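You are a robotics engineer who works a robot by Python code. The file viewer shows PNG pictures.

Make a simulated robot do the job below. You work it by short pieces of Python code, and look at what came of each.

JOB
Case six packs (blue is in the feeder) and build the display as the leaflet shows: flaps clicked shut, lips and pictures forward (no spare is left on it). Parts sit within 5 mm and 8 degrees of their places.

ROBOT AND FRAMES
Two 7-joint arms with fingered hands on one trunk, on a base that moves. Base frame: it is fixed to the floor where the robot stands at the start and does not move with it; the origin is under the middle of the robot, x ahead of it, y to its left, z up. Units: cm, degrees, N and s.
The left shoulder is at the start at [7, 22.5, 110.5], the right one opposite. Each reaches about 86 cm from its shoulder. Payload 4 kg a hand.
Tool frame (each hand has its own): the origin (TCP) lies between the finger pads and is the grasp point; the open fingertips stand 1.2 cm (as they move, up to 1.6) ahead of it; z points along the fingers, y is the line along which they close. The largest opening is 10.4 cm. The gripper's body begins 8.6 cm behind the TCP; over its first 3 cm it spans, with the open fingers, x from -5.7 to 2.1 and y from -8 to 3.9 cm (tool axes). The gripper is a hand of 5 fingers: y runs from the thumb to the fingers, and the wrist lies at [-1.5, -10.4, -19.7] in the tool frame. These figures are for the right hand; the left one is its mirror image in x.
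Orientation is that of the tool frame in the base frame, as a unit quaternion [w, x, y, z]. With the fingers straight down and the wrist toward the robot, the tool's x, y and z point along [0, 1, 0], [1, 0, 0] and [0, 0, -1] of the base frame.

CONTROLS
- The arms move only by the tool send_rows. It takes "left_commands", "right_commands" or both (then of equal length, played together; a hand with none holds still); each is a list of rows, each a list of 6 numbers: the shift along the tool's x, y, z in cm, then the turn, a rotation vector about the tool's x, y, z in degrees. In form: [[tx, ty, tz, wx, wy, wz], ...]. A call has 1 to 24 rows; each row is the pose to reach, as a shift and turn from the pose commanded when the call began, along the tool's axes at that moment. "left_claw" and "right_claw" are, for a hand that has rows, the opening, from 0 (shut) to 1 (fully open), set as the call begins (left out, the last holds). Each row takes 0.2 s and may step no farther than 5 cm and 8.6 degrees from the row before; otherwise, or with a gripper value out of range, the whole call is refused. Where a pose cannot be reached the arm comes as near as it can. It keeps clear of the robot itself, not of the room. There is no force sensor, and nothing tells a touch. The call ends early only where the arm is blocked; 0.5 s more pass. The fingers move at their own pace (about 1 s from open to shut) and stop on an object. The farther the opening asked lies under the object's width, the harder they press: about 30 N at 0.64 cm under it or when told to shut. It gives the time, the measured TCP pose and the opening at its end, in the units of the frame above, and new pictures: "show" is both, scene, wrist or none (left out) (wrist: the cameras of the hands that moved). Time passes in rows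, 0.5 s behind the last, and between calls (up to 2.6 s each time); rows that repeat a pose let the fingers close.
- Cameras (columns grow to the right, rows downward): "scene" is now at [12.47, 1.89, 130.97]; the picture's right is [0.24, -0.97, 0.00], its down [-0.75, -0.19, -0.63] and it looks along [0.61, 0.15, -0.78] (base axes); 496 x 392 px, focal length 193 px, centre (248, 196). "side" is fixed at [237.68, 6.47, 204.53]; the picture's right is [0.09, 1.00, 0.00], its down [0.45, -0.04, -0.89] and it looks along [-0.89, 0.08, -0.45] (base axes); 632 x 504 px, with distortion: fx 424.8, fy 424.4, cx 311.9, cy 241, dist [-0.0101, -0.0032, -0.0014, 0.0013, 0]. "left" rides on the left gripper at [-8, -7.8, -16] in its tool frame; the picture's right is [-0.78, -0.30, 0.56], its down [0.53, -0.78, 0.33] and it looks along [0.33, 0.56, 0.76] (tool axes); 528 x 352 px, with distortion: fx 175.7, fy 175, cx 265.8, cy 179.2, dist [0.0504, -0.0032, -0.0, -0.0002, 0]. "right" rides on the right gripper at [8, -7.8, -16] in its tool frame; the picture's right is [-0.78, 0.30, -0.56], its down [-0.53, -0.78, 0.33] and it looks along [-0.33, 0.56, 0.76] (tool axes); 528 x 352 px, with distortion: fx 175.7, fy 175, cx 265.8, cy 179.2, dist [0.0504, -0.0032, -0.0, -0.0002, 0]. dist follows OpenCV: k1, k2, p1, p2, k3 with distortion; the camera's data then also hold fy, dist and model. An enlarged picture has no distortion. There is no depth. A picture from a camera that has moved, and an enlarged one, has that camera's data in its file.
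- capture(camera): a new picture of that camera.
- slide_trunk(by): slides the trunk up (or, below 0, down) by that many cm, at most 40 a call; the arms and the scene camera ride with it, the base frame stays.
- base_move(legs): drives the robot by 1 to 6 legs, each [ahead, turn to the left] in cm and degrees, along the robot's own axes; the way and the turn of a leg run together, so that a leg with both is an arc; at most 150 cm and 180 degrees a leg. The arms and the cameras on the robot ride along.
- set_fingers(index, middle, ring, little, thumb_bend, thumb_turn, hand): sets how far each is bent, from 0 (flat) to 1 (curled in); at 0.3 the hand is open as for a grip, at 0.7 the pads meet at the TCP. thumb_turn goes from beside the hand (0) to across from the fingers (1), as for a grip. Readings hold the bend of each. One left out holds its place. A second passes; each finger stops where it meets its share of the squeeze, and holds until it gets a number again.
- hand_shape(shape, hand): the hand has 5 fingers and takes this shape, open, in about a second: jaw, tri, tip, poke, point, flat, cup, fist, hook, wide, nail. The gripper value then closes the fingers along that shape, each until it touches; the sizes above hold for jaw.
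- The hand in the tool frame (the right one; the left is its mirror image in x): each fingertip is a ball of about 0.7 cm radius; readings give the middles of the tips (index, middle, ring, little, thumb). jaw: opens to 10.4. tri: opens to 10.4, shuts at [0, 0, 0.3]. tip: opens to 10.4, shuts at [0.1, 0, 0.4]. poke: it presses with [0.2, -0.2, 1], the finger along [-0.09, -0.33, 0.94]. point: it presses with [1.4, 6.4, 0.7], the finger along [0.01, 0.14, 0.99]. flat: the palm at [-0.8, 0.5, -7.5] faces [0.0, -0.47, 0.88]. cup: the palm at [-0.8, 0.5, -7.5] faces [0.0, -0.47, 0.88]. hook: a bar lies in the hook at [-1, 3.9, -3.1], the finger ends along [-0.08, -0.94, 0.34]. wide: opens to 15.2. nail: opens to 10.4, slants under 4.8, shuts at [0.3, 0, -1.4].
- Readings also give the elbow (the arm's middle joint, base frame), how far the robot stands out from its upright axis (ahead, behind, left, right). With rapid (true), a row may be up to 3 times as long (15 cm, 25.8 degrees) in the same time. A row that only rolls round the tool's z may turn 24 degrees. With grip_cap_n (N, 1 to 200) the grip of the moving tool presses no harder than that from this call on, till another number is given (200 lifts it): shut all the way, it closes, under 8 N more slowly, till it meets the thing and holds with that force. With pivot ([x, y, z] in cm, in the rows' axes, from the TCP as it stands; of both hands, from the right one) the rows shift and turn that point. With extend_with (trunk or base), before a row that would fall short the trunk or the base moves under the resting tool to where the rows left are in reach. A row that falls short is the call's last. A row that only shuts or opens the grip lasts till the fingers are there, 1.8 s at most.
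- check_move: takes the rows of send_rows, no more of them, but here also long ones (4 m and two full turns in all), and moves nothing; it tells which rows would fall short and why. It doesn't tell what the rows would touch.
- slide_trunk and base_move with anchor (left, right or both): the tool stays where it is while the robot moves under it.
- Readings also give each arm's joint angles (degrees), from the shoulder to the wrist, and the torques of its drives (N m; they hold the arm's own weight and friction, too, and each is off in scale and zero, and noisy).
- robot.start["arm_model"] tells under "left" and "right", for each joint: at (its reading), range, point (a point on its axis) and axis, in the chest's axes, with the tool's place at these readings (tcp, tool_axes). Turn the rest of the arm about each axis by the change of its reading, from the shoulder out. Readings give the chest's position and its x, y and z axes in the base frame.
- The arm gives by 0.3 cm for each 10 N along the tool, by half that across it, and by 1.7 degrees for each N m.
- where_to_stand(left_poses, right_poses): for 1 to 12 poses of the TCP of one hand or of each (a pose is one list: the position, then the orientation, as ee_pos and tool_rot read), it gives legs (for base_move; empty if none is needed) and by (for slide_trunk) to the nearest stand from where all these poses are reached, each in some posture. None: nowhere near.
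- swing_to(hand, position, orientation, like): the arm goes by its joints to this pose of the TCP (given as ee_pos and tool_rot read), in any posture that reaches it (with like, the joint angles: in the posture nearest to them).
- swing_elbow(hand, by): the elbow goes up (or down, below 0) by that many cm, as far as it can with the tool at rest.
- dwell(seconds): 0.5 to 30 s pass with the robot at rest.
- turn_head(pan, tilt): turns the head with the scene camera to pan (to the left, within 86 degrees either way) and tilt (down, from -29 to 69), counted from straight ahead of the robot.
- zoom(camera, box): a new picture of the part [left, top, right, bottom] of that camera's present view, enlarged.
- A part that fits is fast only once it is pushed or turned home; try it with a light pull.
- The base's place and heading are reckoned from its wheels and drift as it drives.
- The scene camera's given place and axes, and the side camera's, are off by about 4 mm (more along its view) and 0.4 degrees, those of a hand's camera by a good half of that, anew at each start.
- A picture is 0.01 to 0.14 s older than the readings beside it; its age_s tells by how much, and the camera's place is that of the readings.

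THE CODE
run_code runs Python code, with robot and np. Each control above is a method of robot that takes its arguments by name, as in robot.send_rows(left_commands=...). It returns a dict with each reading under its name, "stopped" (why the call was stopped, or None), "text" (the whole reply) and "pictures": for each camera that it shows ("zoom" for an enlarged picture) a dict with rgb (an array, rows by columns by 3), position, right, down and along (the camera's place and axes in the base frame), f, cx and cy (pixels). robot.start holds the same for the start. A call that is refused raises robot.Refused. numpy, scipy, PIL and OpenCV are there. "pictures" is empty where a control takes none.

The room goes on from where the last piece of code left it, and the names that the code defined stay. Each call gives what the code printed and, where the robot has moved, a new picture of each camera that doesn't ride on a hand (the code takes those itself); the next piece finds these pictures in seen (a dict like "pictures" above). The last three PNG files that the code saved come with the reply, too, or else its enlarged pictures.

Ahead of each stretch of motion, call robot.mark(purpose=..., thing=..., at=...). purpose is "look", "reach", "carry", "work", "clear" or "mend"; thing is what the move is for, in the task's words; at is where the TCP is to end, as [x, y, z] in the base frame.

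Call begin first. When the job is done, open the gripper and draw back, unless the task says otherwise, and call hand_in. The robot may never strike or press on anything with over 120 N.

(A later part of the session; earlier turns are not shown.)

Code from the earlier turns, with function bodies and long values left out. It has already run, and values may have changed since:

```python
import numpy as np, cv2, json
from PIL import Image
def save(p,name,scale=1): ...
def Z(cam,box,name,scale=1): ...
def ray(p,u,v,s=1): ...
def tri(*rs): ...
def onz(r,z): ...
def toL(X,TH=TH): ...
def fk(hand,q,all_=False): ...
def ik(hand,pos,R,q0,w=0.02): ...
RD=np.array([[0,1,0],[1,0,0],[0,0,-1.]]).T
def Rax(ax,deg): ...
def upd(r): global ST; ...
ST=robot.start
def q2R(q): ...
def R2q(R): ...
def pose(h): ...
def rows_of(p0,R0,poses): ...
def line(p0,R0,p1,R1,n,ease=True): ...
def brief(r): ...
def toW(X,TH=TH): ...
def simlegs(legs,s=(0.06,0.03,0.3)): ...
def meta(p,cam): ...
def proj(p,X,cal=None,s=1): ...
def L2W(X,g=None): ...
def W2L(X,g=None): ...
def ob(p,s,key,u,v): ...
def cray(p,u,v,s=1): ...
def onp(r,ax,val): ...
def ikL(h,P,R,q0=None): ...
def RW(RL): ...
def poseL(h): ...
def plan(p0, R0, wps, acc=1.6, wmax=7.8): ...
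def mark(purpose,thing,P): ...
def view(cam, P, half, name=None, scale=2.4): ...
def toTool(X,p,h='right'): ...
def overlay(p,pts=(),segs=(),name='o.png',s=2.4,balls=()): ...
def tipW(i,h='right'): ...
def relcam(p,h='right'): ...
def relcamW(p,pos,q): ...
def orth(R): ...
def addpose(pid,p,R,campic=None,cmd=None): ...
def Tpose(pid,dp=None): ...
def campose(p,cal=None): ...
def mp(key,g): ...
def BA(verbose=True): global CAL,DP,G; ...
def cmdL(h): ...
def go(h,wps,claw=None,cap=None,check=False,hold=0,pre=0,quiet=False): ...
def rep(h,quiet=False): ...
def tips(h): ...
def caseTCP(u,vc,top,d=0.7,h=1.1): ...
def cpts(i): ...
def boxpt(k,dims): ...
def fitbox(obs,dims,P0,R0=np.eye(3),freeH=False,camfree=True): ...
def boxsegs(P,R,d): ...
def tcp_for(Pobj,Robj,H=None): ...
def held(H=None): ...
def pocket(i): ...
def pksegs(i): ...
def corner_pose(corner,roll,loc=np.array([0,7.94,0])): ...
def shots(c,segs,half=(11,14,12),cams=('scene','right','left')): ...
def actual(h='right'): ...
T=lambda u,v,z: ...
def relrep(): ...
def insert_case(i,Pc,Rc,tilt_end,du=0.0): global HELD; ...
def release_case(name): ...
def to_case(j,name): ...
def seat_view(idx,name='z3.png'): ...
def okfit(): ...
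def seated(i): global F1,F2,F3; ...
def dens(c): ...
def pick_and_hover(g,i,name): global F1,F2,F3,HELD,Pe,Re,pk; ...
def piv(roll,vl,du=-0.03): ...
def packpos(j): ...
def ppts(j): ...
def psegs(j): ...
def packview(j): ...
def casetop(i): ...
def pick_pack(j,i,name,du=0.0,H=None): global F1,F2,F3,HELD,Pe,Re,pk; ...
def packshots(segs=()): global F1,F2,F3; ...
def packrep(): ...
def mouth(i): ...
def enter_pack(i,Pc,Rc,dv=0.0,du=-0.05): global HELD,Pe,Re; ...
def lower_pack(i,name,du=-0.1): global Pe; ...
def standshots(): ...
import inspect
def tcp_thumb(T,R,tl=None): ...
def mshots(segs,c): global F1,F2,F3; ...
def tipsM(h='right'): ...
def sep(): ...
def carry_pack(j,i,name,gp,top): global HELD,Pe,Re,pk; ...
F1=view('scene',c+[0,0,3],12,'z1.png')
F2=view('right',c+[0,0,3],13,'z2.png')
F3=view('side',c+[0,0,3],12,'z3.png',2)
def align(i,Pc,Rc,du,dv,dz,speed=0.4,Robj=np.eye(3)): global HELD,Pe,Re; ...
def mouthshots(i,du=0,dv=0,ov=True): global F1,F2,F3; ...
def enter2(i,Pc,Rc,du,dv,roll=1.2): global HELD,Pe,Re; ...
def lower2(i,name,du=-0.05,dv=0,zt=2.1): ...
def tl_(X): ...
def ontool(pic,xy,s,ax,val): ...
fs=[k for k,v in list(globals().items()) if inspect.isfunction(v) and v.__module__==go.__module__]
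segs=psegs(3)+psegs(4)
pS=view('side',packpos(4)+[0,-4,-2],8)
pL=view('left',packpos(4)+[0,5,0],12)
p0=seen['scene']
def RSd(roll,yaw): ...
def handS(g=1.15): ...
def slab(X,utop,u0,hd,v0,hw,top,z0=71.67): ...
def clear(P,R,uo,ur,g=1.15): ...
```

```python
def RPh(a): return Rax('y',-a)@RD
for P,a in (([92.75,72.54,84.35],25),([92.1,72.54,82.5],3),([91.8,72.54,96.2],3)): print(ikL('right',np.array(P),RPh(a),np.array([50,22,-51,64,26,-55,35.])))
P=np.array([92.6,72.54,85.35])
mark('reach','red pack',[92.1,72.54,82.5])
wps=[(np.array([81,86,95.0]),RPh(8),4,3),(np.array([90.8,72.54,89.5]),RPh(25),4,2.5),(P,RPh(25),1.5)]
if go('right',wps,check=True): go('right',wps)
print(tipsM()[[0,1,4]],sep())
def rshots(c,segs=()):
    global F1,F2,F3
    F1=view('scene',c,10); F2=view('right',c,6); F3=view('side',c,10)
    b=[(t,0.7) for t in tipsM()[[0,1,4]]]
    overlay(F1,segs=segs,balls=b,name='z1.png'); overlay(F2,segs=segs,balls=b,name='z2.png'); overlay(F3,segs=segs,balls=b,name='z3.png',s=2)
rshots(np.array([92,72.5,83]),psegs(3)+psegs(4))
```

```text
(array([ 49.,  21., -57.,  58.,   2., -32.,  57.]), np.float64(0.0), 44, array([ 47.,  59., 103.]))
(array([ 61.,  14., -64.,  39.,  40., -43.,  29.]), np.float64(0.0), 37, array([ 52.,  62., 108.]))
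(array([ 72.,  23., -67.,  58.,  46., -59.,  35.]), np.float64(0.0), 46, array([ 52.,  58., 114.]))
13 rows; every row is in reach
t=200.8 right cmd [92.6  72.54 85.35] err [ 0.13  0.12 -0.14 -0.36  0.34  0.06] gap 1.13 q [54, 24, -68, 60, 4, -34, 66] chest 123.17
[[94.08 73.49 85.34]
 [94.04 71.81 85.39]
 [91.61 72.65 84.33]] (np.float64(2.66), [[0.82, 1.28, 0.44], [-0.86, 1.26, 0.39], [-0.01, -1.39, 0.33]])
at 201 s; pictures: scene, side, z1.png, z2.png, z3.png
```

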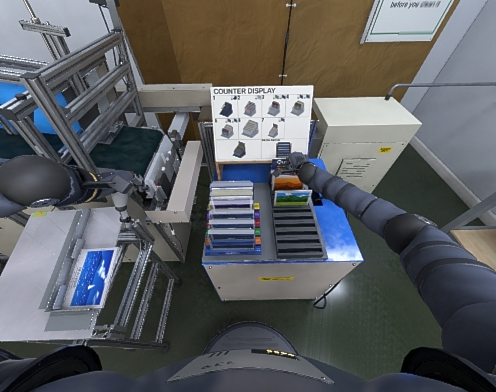

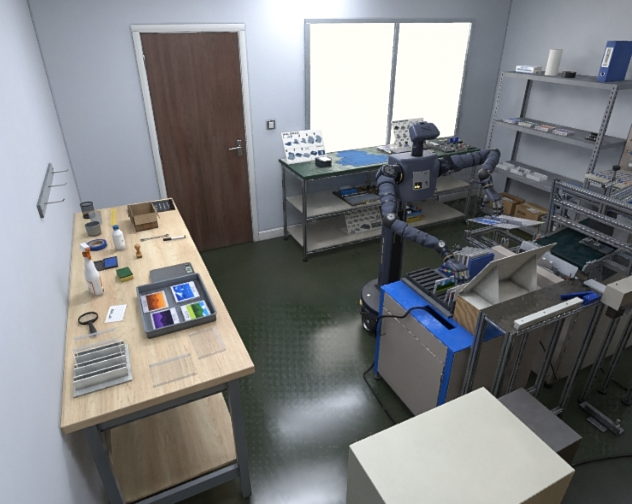

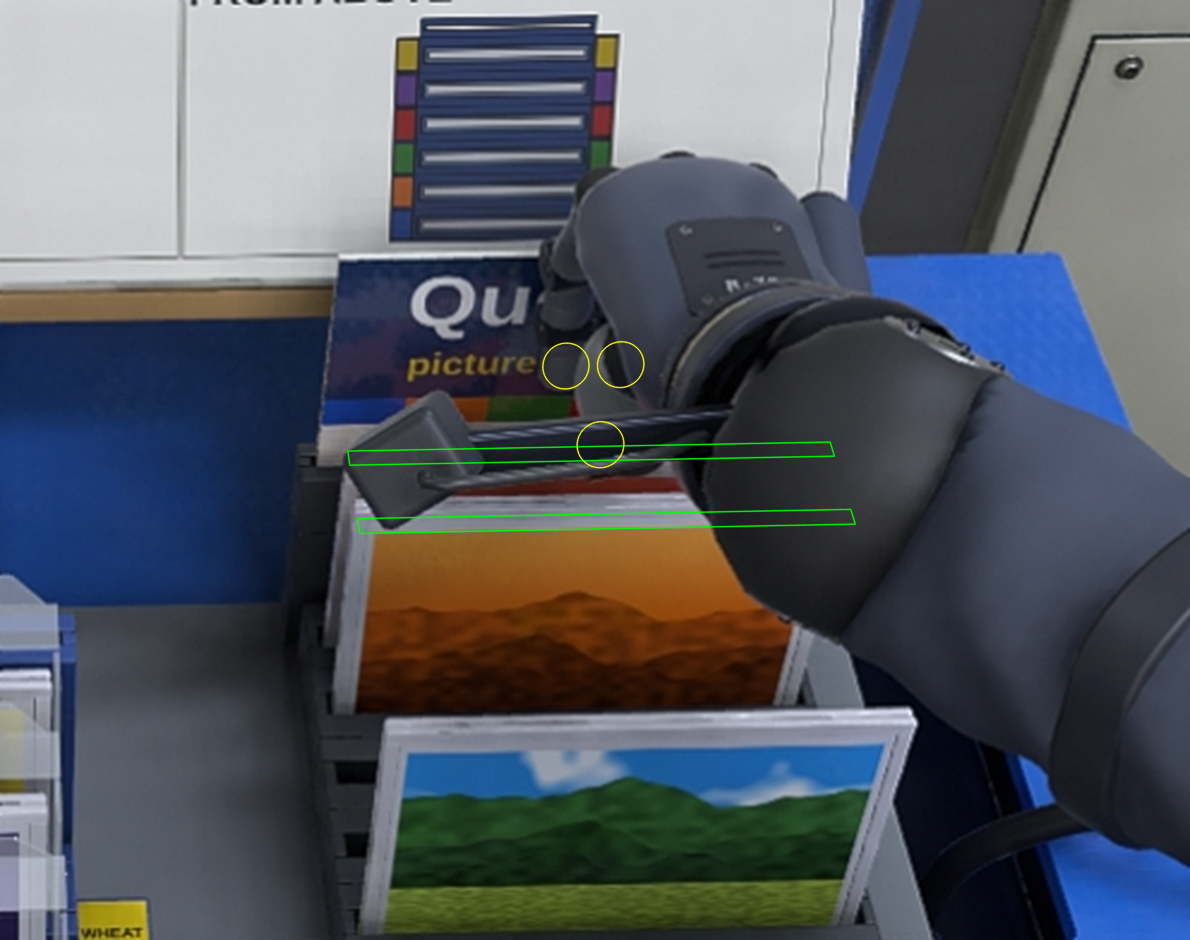

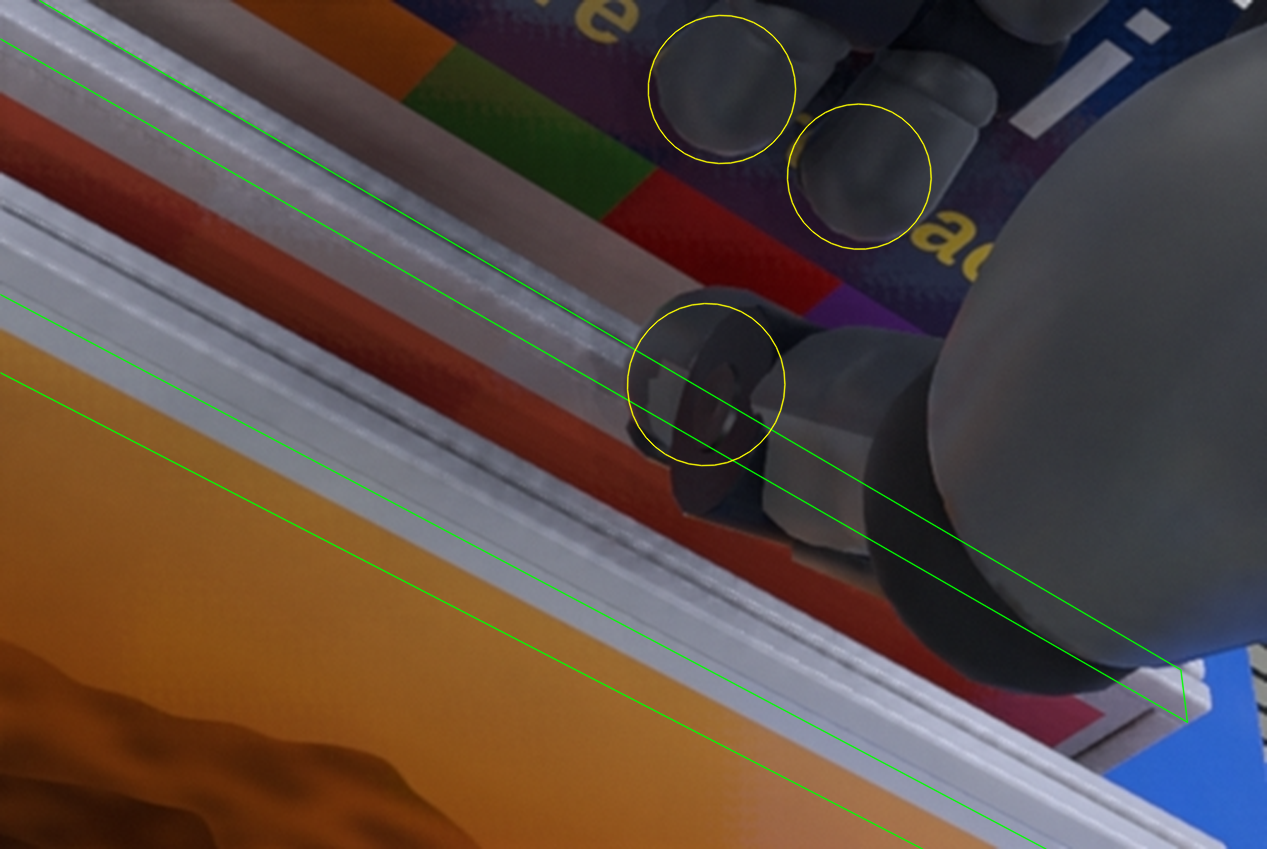

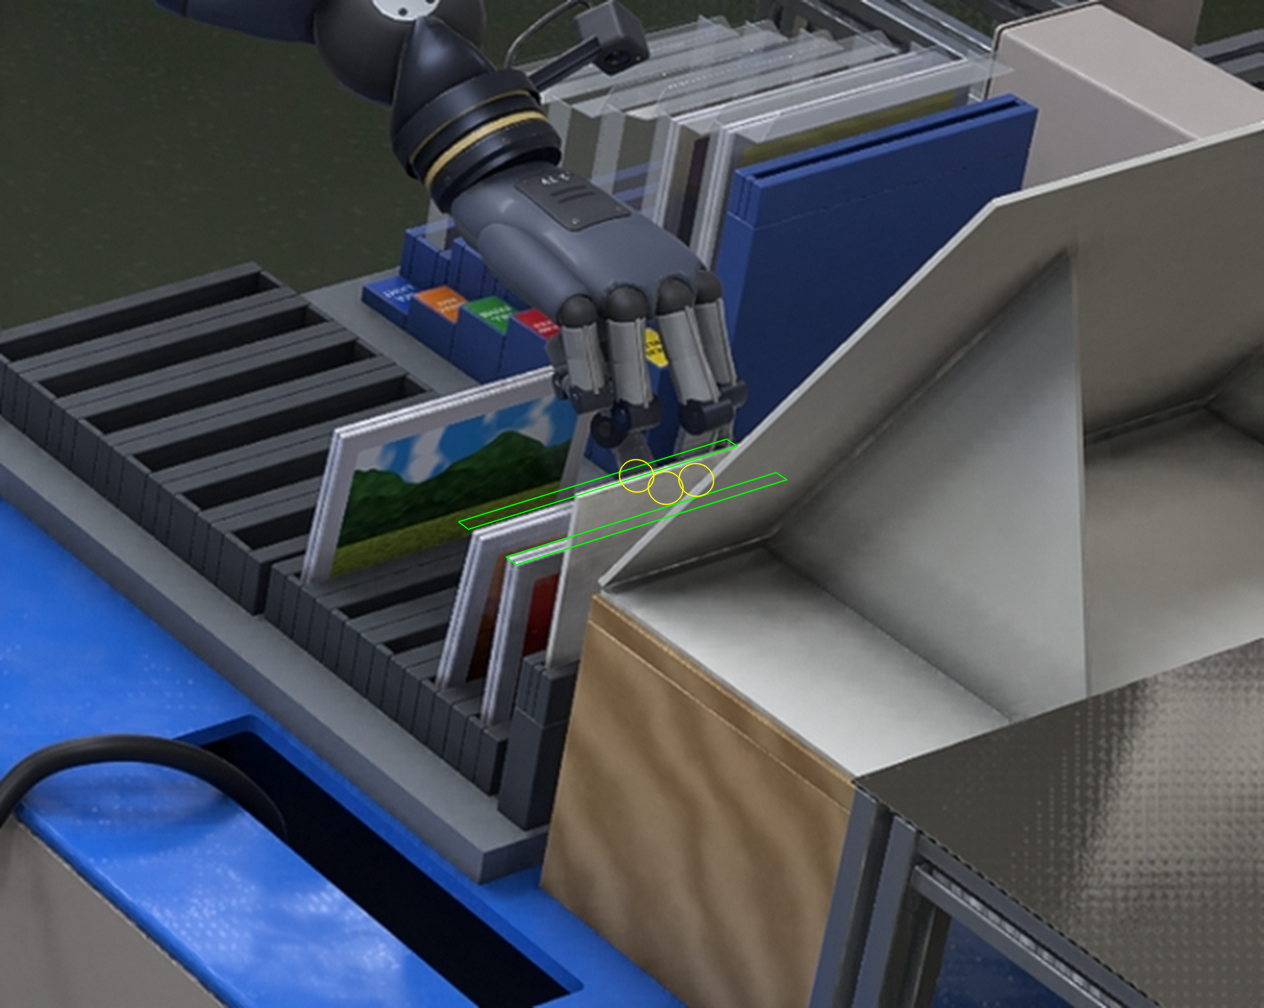

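```python
V=72.54
wps=[(np.array([92.65,V,84.42]),RPh(25),0.5,0.15),(np.array([91.05,V,84.42]),RPh(25),0.5,0.0)]
go('right',wps); print(tipsM()[[0,1,4]],sep())
go('right',[(np.array([92.45,V,84.2]),RPh(23),0.7)]); print(tipsM()[[0,1,4]],sep())
rshots(np.array([92,72.5,83]),psegs(3)+psegs(4))
```

```text
t=202.3 right cmd [91.05 72.54 84.42] err [ 0.09  0.03  0.04 -0.39  0.19  0.06] gap 1.13 q [52, 26, -67, 64, 2, -35, 67] chest 123.17
[[92.48 73.39 84.59]
 [92.45 71.71 84.64]
 [90.01 72.55 83.58]] (np.float64(2.66), [[0.82, 1.28, 0.44], [-0.86, 1.26, 0.39], [-0.01, -1.39, 0.33]])
t=203.4 right cmd [92.45 72.54 84.2 ] err [ 0.21  0.09 -0.19 -0.27  0.11 -0.07] gap 1.13 q [54, 23, -68, 58, 7, -33, 64] chest 123.17
[[94.01 73.45 84.1 ]
 [93.97 71.77 84.15]
 [91.5  72.62 83.17]] (np.float64(2.66), [[0.82, 1.28, 0.44], [-0.86, 1.26, 0.39], [-0.01, -1.39, 0.33]])
at 203 s; pictures: scene, side, z1.png, z2.png, z3.png
```

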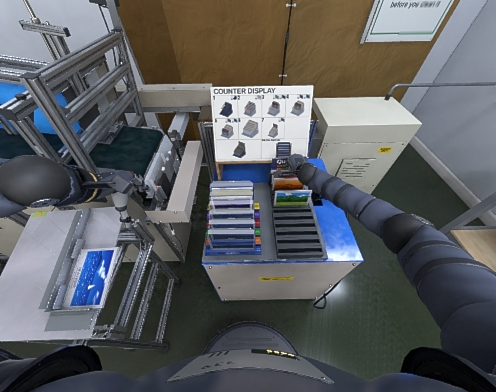

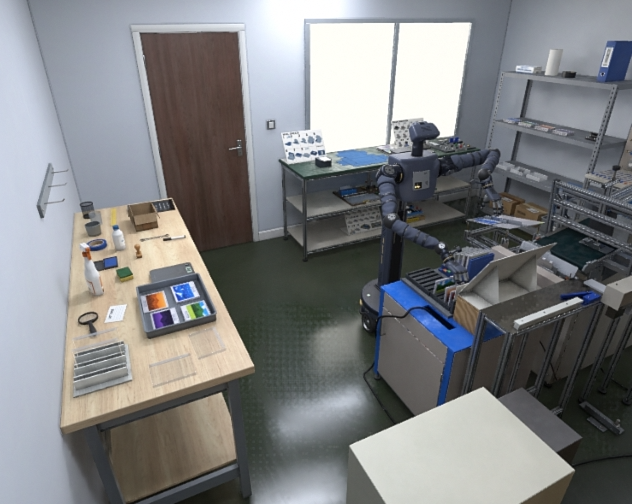

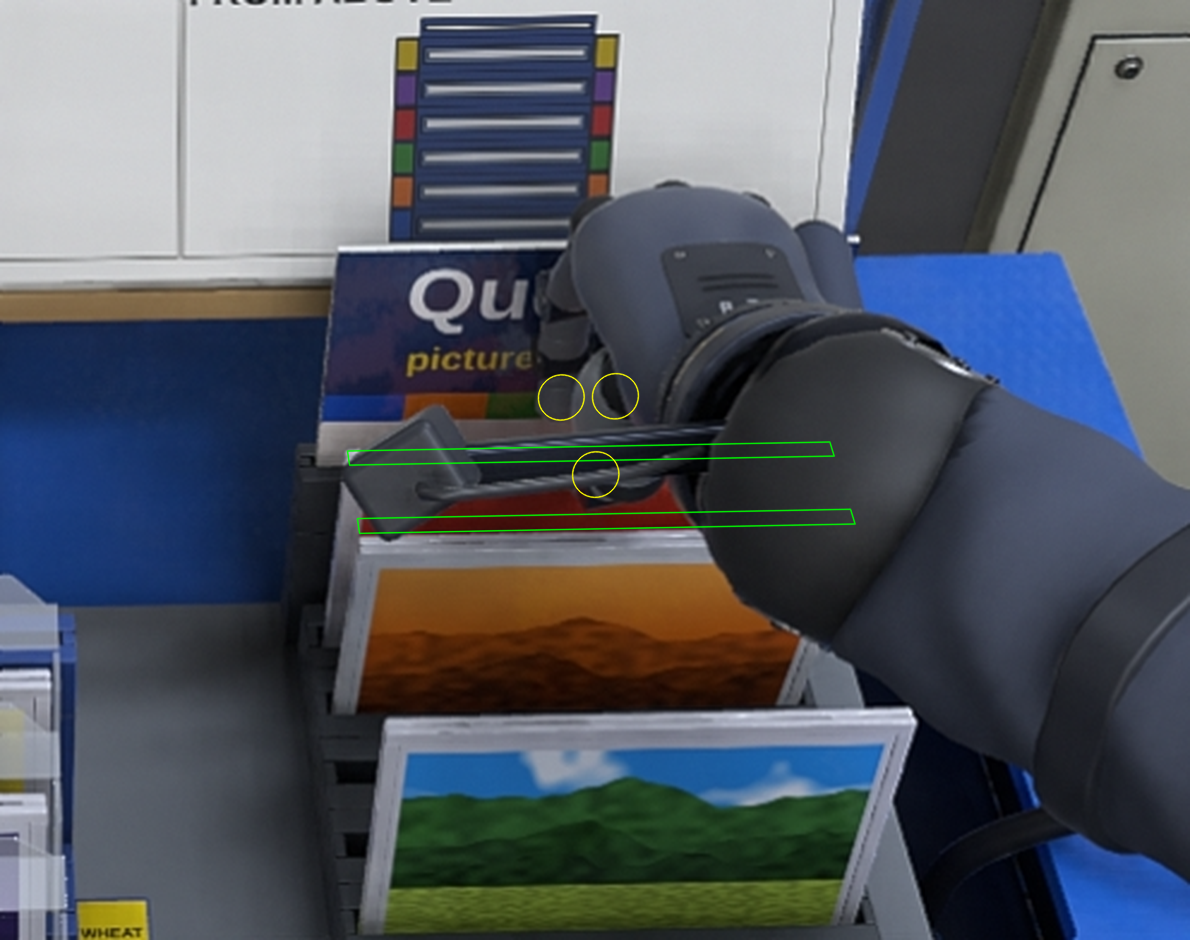

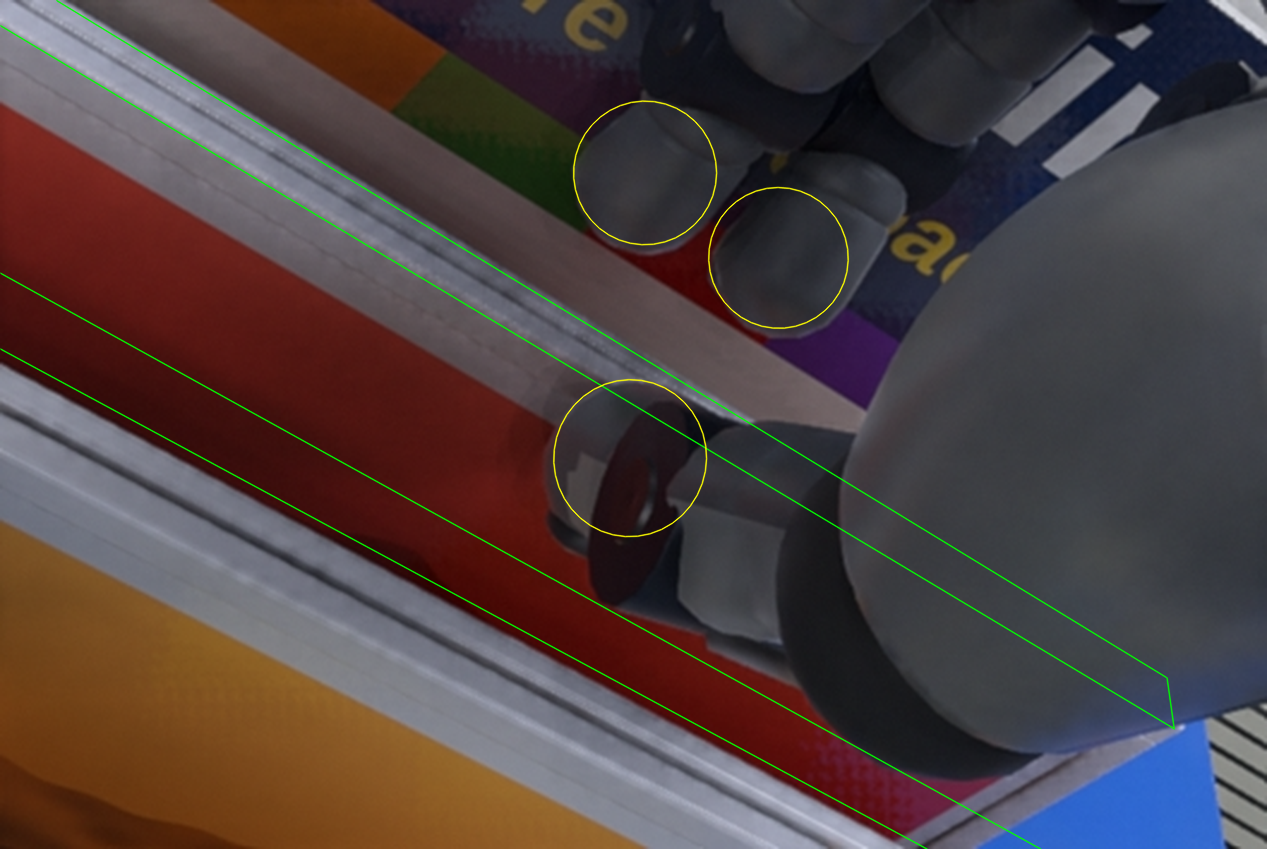

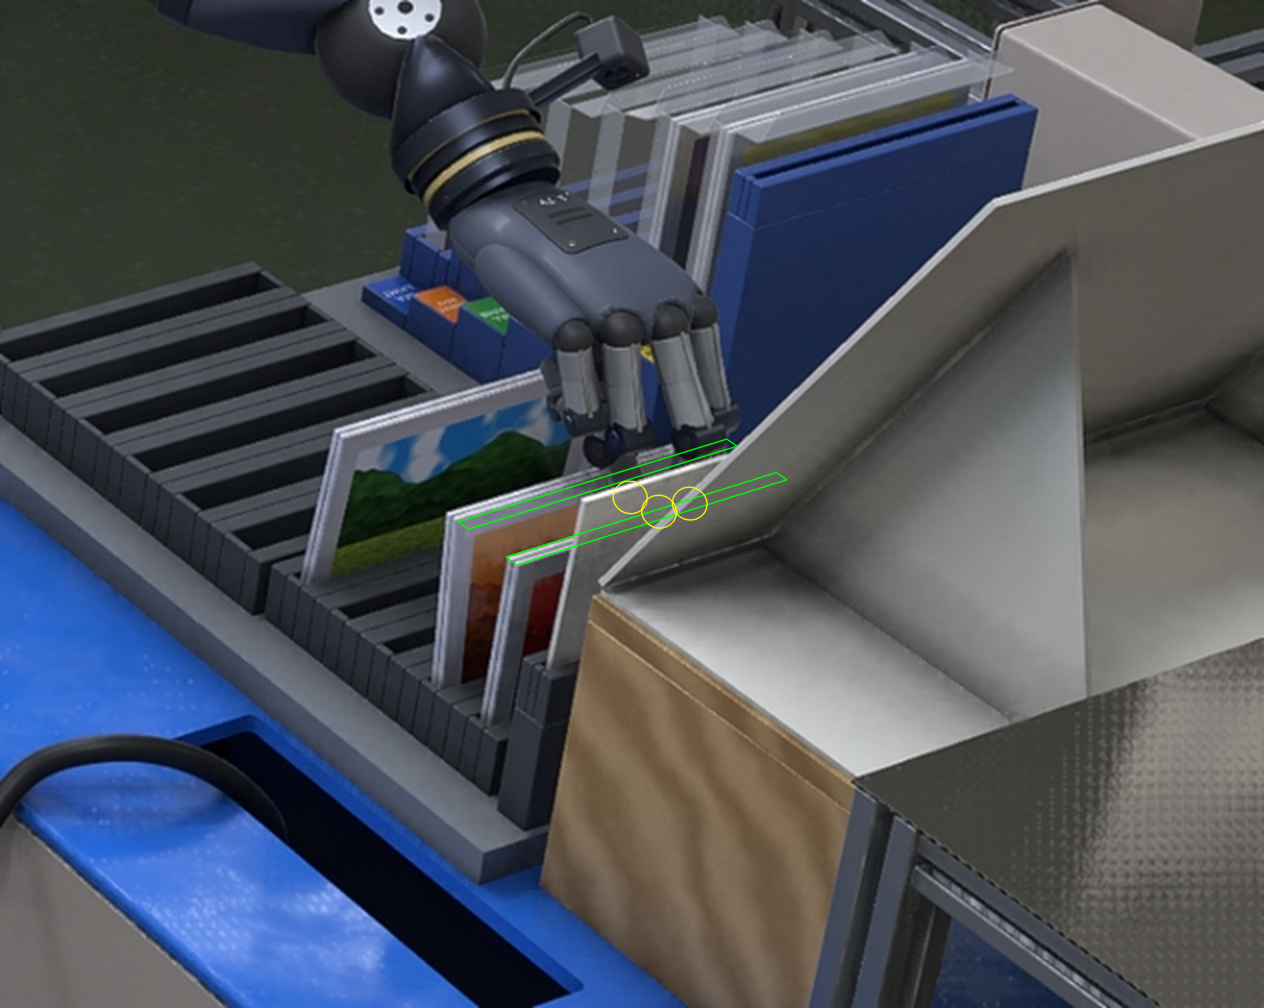

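```python
p,R=poseL('right')
for n,xy,x in [('midPIP',(700,438),-1.0),('idxPIP',(721,420),1.05),('midMCP',(669,319),-1.1),('idxMCP',(702,312),1.3)]:
    X=ontool(F3,xy,2,0,x); print(n,X,p+R@X)
print('hdr',onp(cray(F3,583,499,2),1,64.57),onp(cray(F1,339,248,2.4),2,88.2),onp(cray(F1,860,240,2.4),2,88.2))
A=view('right',p+R@[0,3,-2.5],5,'z1.png'); B=view('left',p+R@[0,3,-2.5],6,'z2.png'); C=view('side',p+R@[0,3,-2.5],4,None)
Image.fromarray(C['rgb']).crop((216,160,416,320)).resize((1200,960),Image.LANCZOS).save('z3.png')
```

```text
midPIP [-1.    4.49 -3.28] [95.52 71.65 88.78]
idxPIP [ 1.05  3.59 -3.47] [94.62 73.7  88.6 ]
midMCP [-1.1   3.7  -8.39] [92.8  71.57 93.18]
idxMCP [ 1.3   3.02 -8.08] [92.3  73.97 92.62]
hdr [96.42 64.57 88.28] [96.41 80.51 88.2 ] [96.34 64.53 88.2 ]
at 203 s; pictures: z1.png, z2.png, z3.png
```

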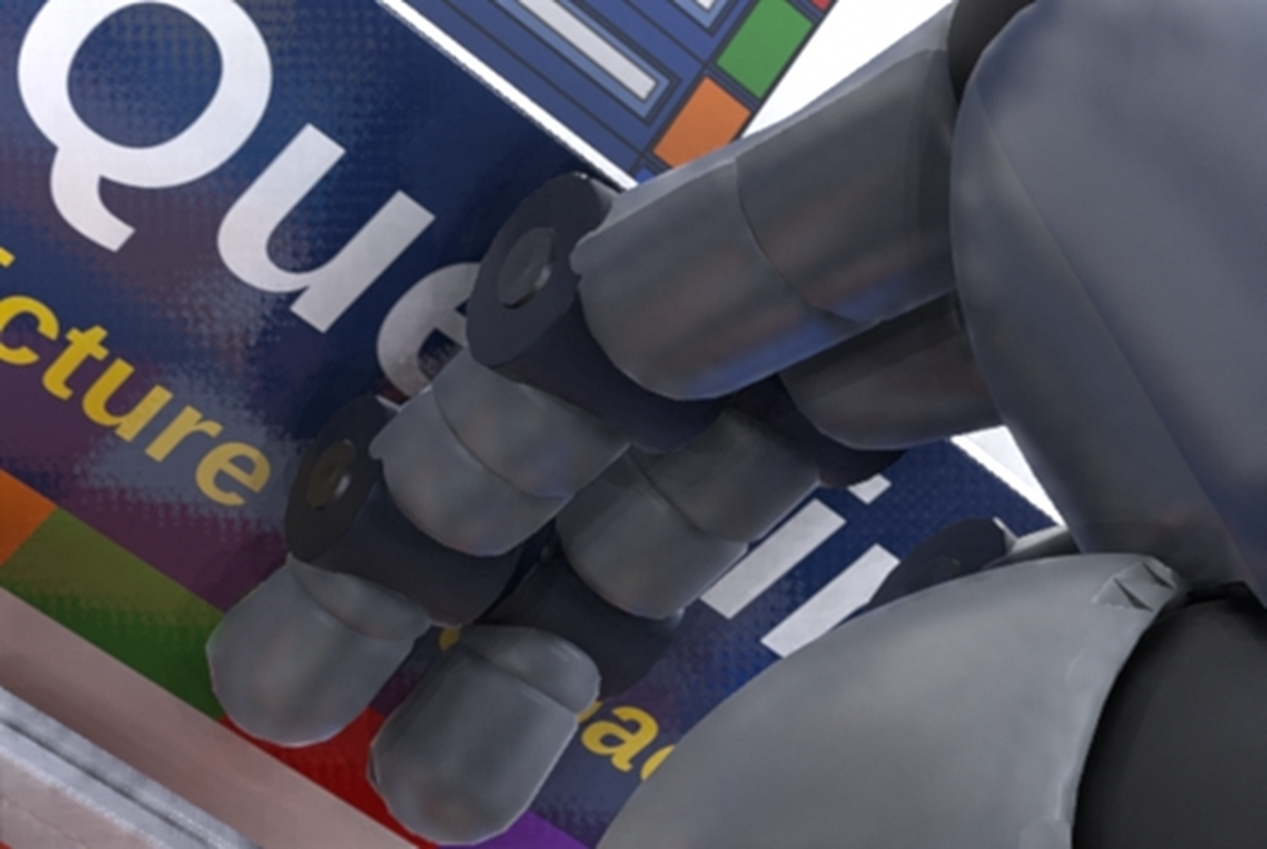

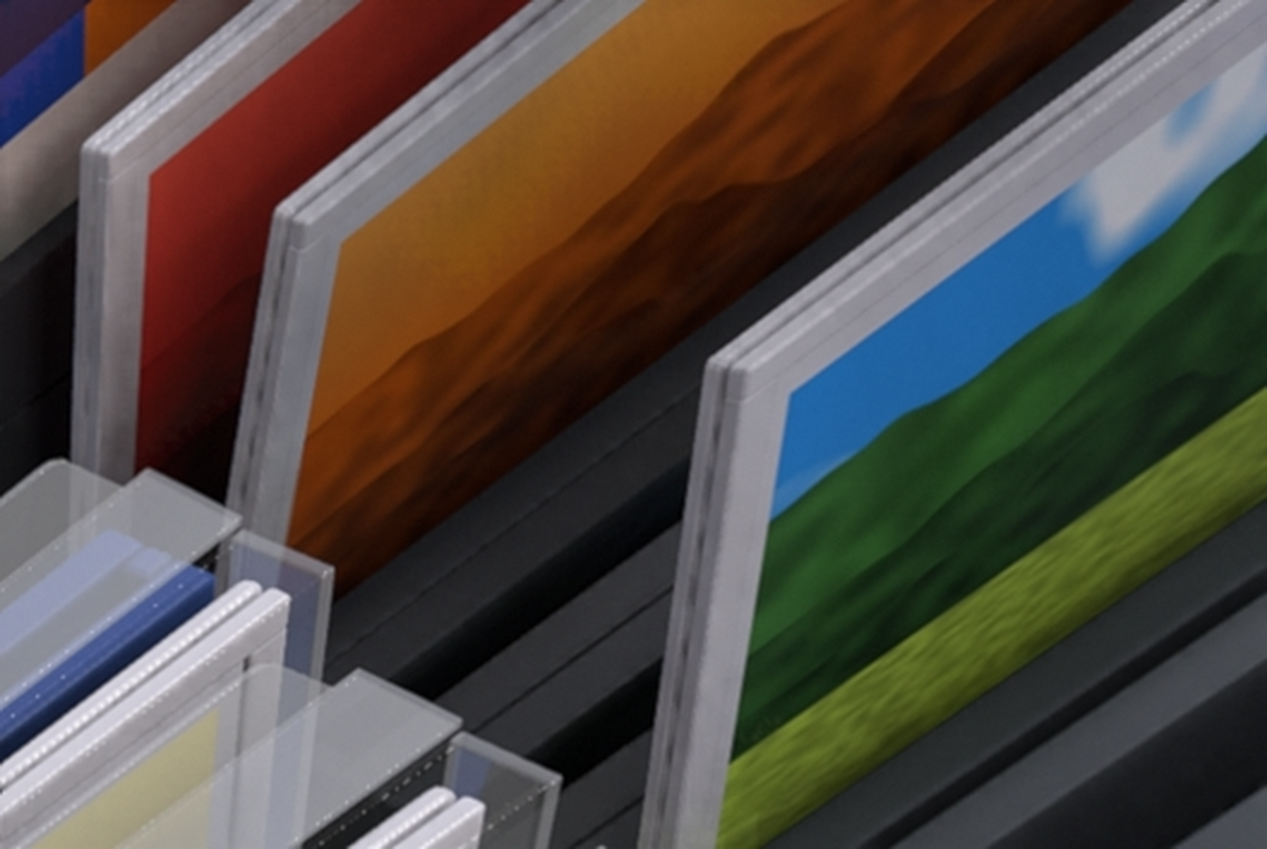

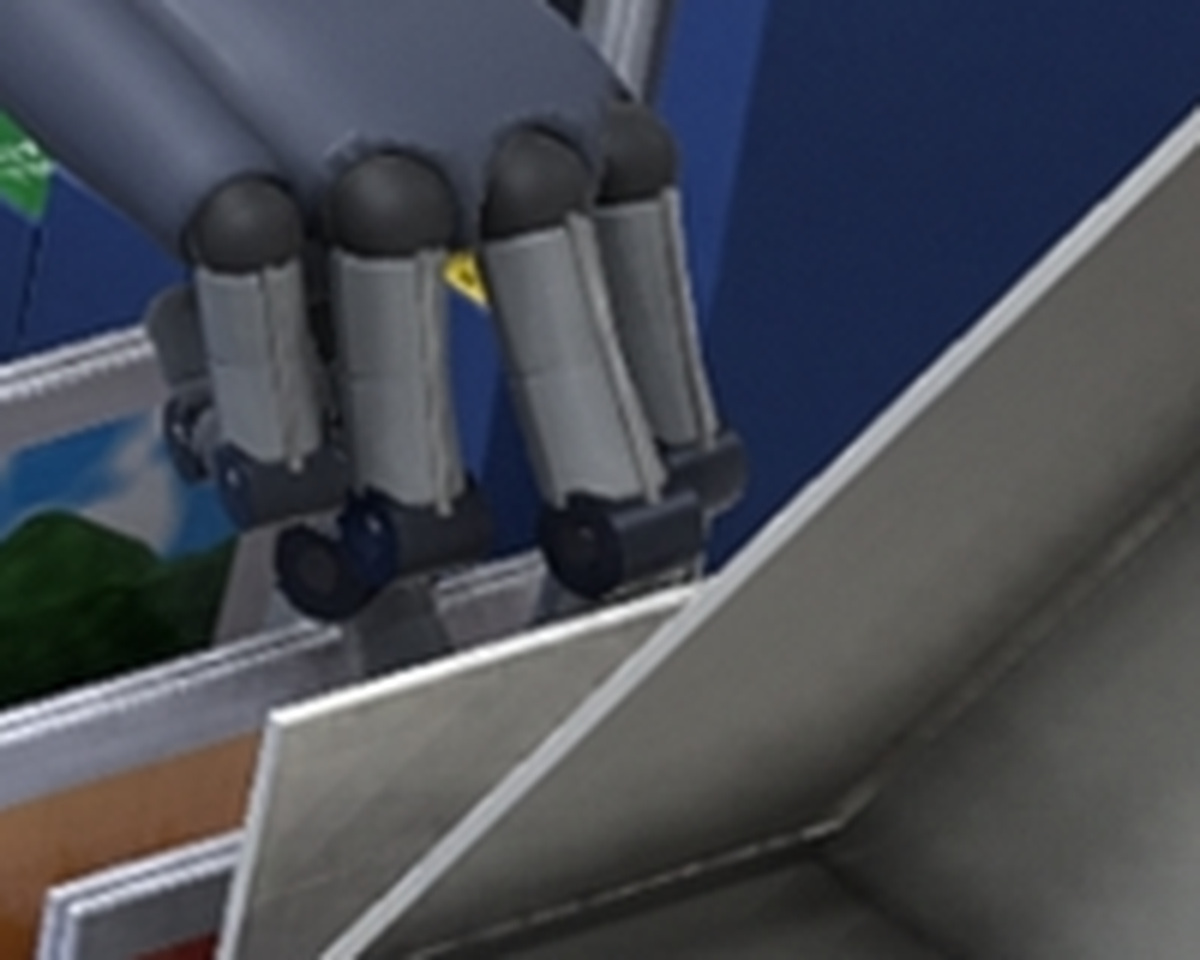

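```python
print('orange',onp(cray(F1,360,537,2.4),2,82.87),onp(cray(F3,448,516,2),2,82.87))
mark('reach','orange pack (in the way of red)',[88.8,V,81.95])
wps=[(np.array([91.8,V,85.7]),RPh(23),1.2,0.8),(np.array([89.0,V,85.3]),RPh(9),1.5,0.6),(np.array([88.65,V,84.2]),RPh(6),1.0)]
go('right',wps); print(tipsM()[[0,1,4]],sep())
rshots(np.array([89.5,72.5,83]),psegs(4))
```

```text
orange [89.26 80.1  82.87] [88.92 64.86 82.87]
t=205.3 right cmd [88.65 72.54 84.2 ] err [-0.07  0.08  0.02 -0.39 -0.02 -0.08] gap 1.13 q [61, 26, -74, 62, 35, -46, 48] chest 123.23
[[89.9  73.44 83.91]
 [89.88 71.76 83.97]
 [87.23 72.61 83.75]] (np.float64(2.66), [[0.82, 1.28, 0.44], [-0.86, 1.26, 0.39], [-0.01, -1.39, 0.33]])
at 205 s; pictures: scene, side, z1.png, z2.png, z3.png
```

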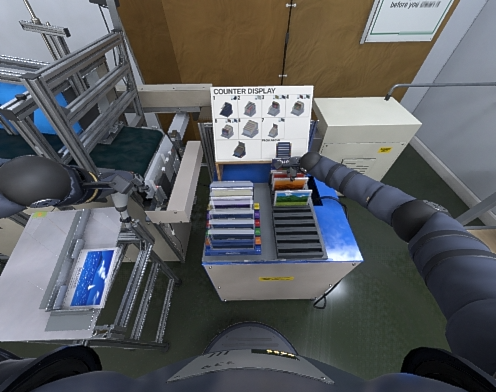

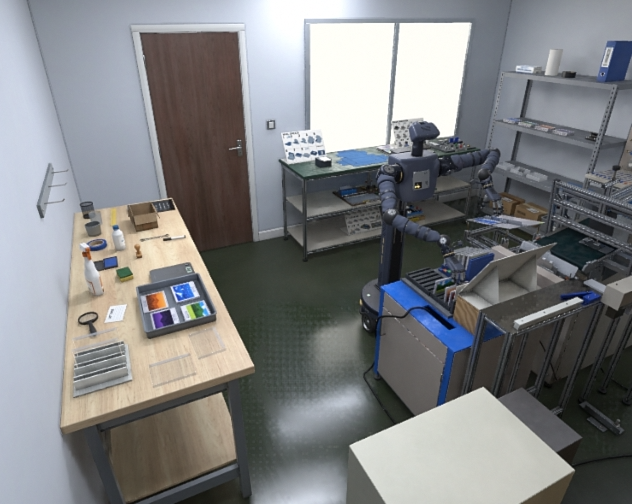

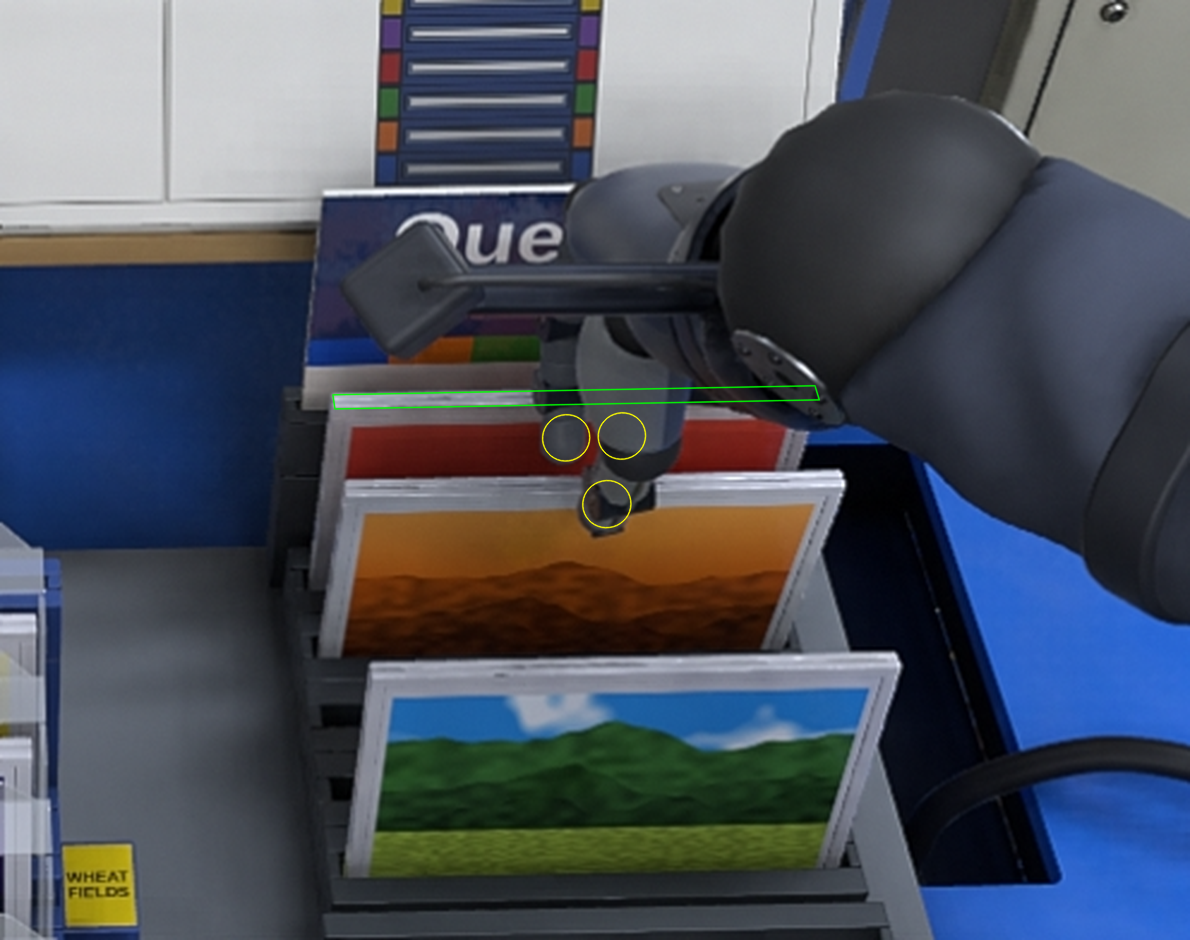

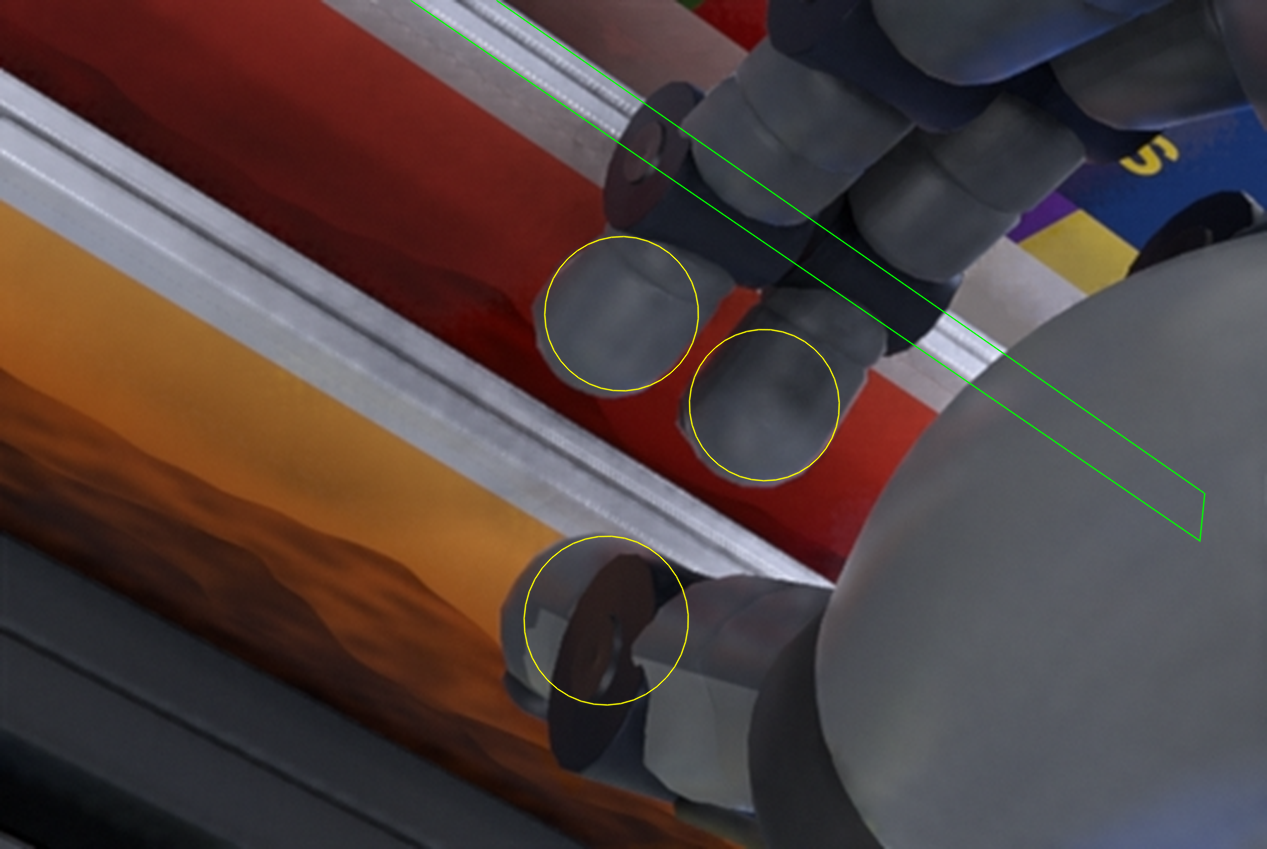

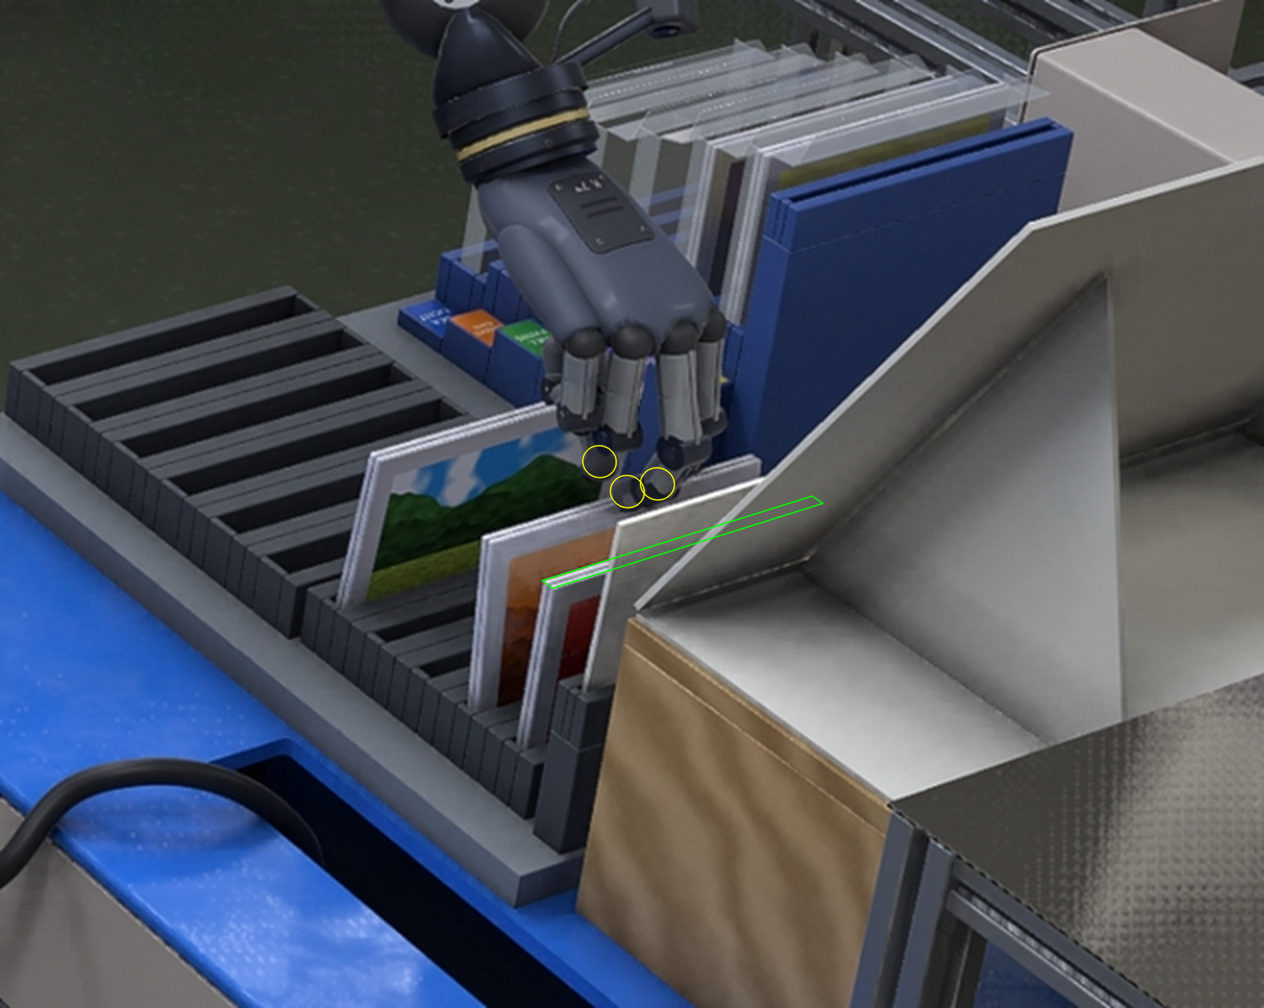

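```python
gp=np.array([89.0,V,81.95]); R6=RPh(6)
go('right',[(np.array([88.95,V,83.7]),R6,0.4,0.2),(gp,R6,0.6)]); print(tipsM()[[0,1,4]],sep())
go('right',[],claw=0,cap=14,hold=3); print(tipsM()[[0,1,4]],sep())
t=tipsM(); uc=(t[0,0]+t[1,0])/4+t[4,0]/2; tilt=np.degrees(np.arctan2(uc-89.77,t[4,2]-71.67)); print(uc,tilt)
HELD=((np.array([89.77,V,71.67])-gp)@R6,R6.T@Rax('y',tilt))
Pt,Rt=tcp_for([86.77,V,75.15],np.eye(3)); print(Pt)
if ST['right_finger_gap']>0.1:
    mark('carry','orange pack (in the way of red)',Pt+[0,0,-3.4])
    go('right',[(gp+[0,0,3.6],R6,0.9,0.4),(Pt,Rt,0.9)],hold=1); print(sep())
Pe,Re=held(); pk=np.array([86.77,V,74.47])
F1=view('scene',Pe+[0,0,6],12,'z1.png'); F2=view('right',Pe+[0,0,5],14,'z2.png'); F3=view('side',Pe+[0,0,4],12,'z3.png',2)
```

```text
t=206.7 right cmd [89.   72.54 81.95] err [ 0.05  0.16  0.04 -0.33 -0.12 -0.07] gap 1.13 q [60, 24, -74, 57, 34, -43, 47] chest 123.23
[[90.37 73.52 81.68]
 [90.34 71.84 81.74]
 [87.7  72.69 81.51]] (np.float64(2.66), [[0.82, 1.28, 0.44], [-0.86, 1.26, 0.39], [-0.01, -1.39, 0.33]])
t=208.5 right cmd [89.   72.54 81.95] err [ 0.09  0.14  0.02 -0.33 -0.12 -0.07] gap 0.31 q [60, 23, -74, 56, 34, -43, 47] chest 123.23
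[[89.87 73.58 81.65]
 [89.91 71.79 81.68]
 [88.37 72.65 81.56]] (np.float64(1.52), [[0.9, 0.74, 0.4], [-0.89, 0.78, 0.38], [-0.03, -0.76, 0.33]])
89.13129543426672 -3.694672280085668
[86.66 72.54 85.46]
t=210.2 right cmd [86.66 72.54 85.46] err [ 0.14 -0.05 -0.04 -0.3   0.14 -0.09] gap 0.31 q [63, 28, -74, 66, 39, -52, 46] chest 123.11
(np.float64(1.52), [[0.9, 0.74, 0.4], [-0.89, 0.78, 0.38], [-0.03, -0.76, 0.33]])
at 210 s; pictures: scene, side, z1.png, z2.png, z3.png
```

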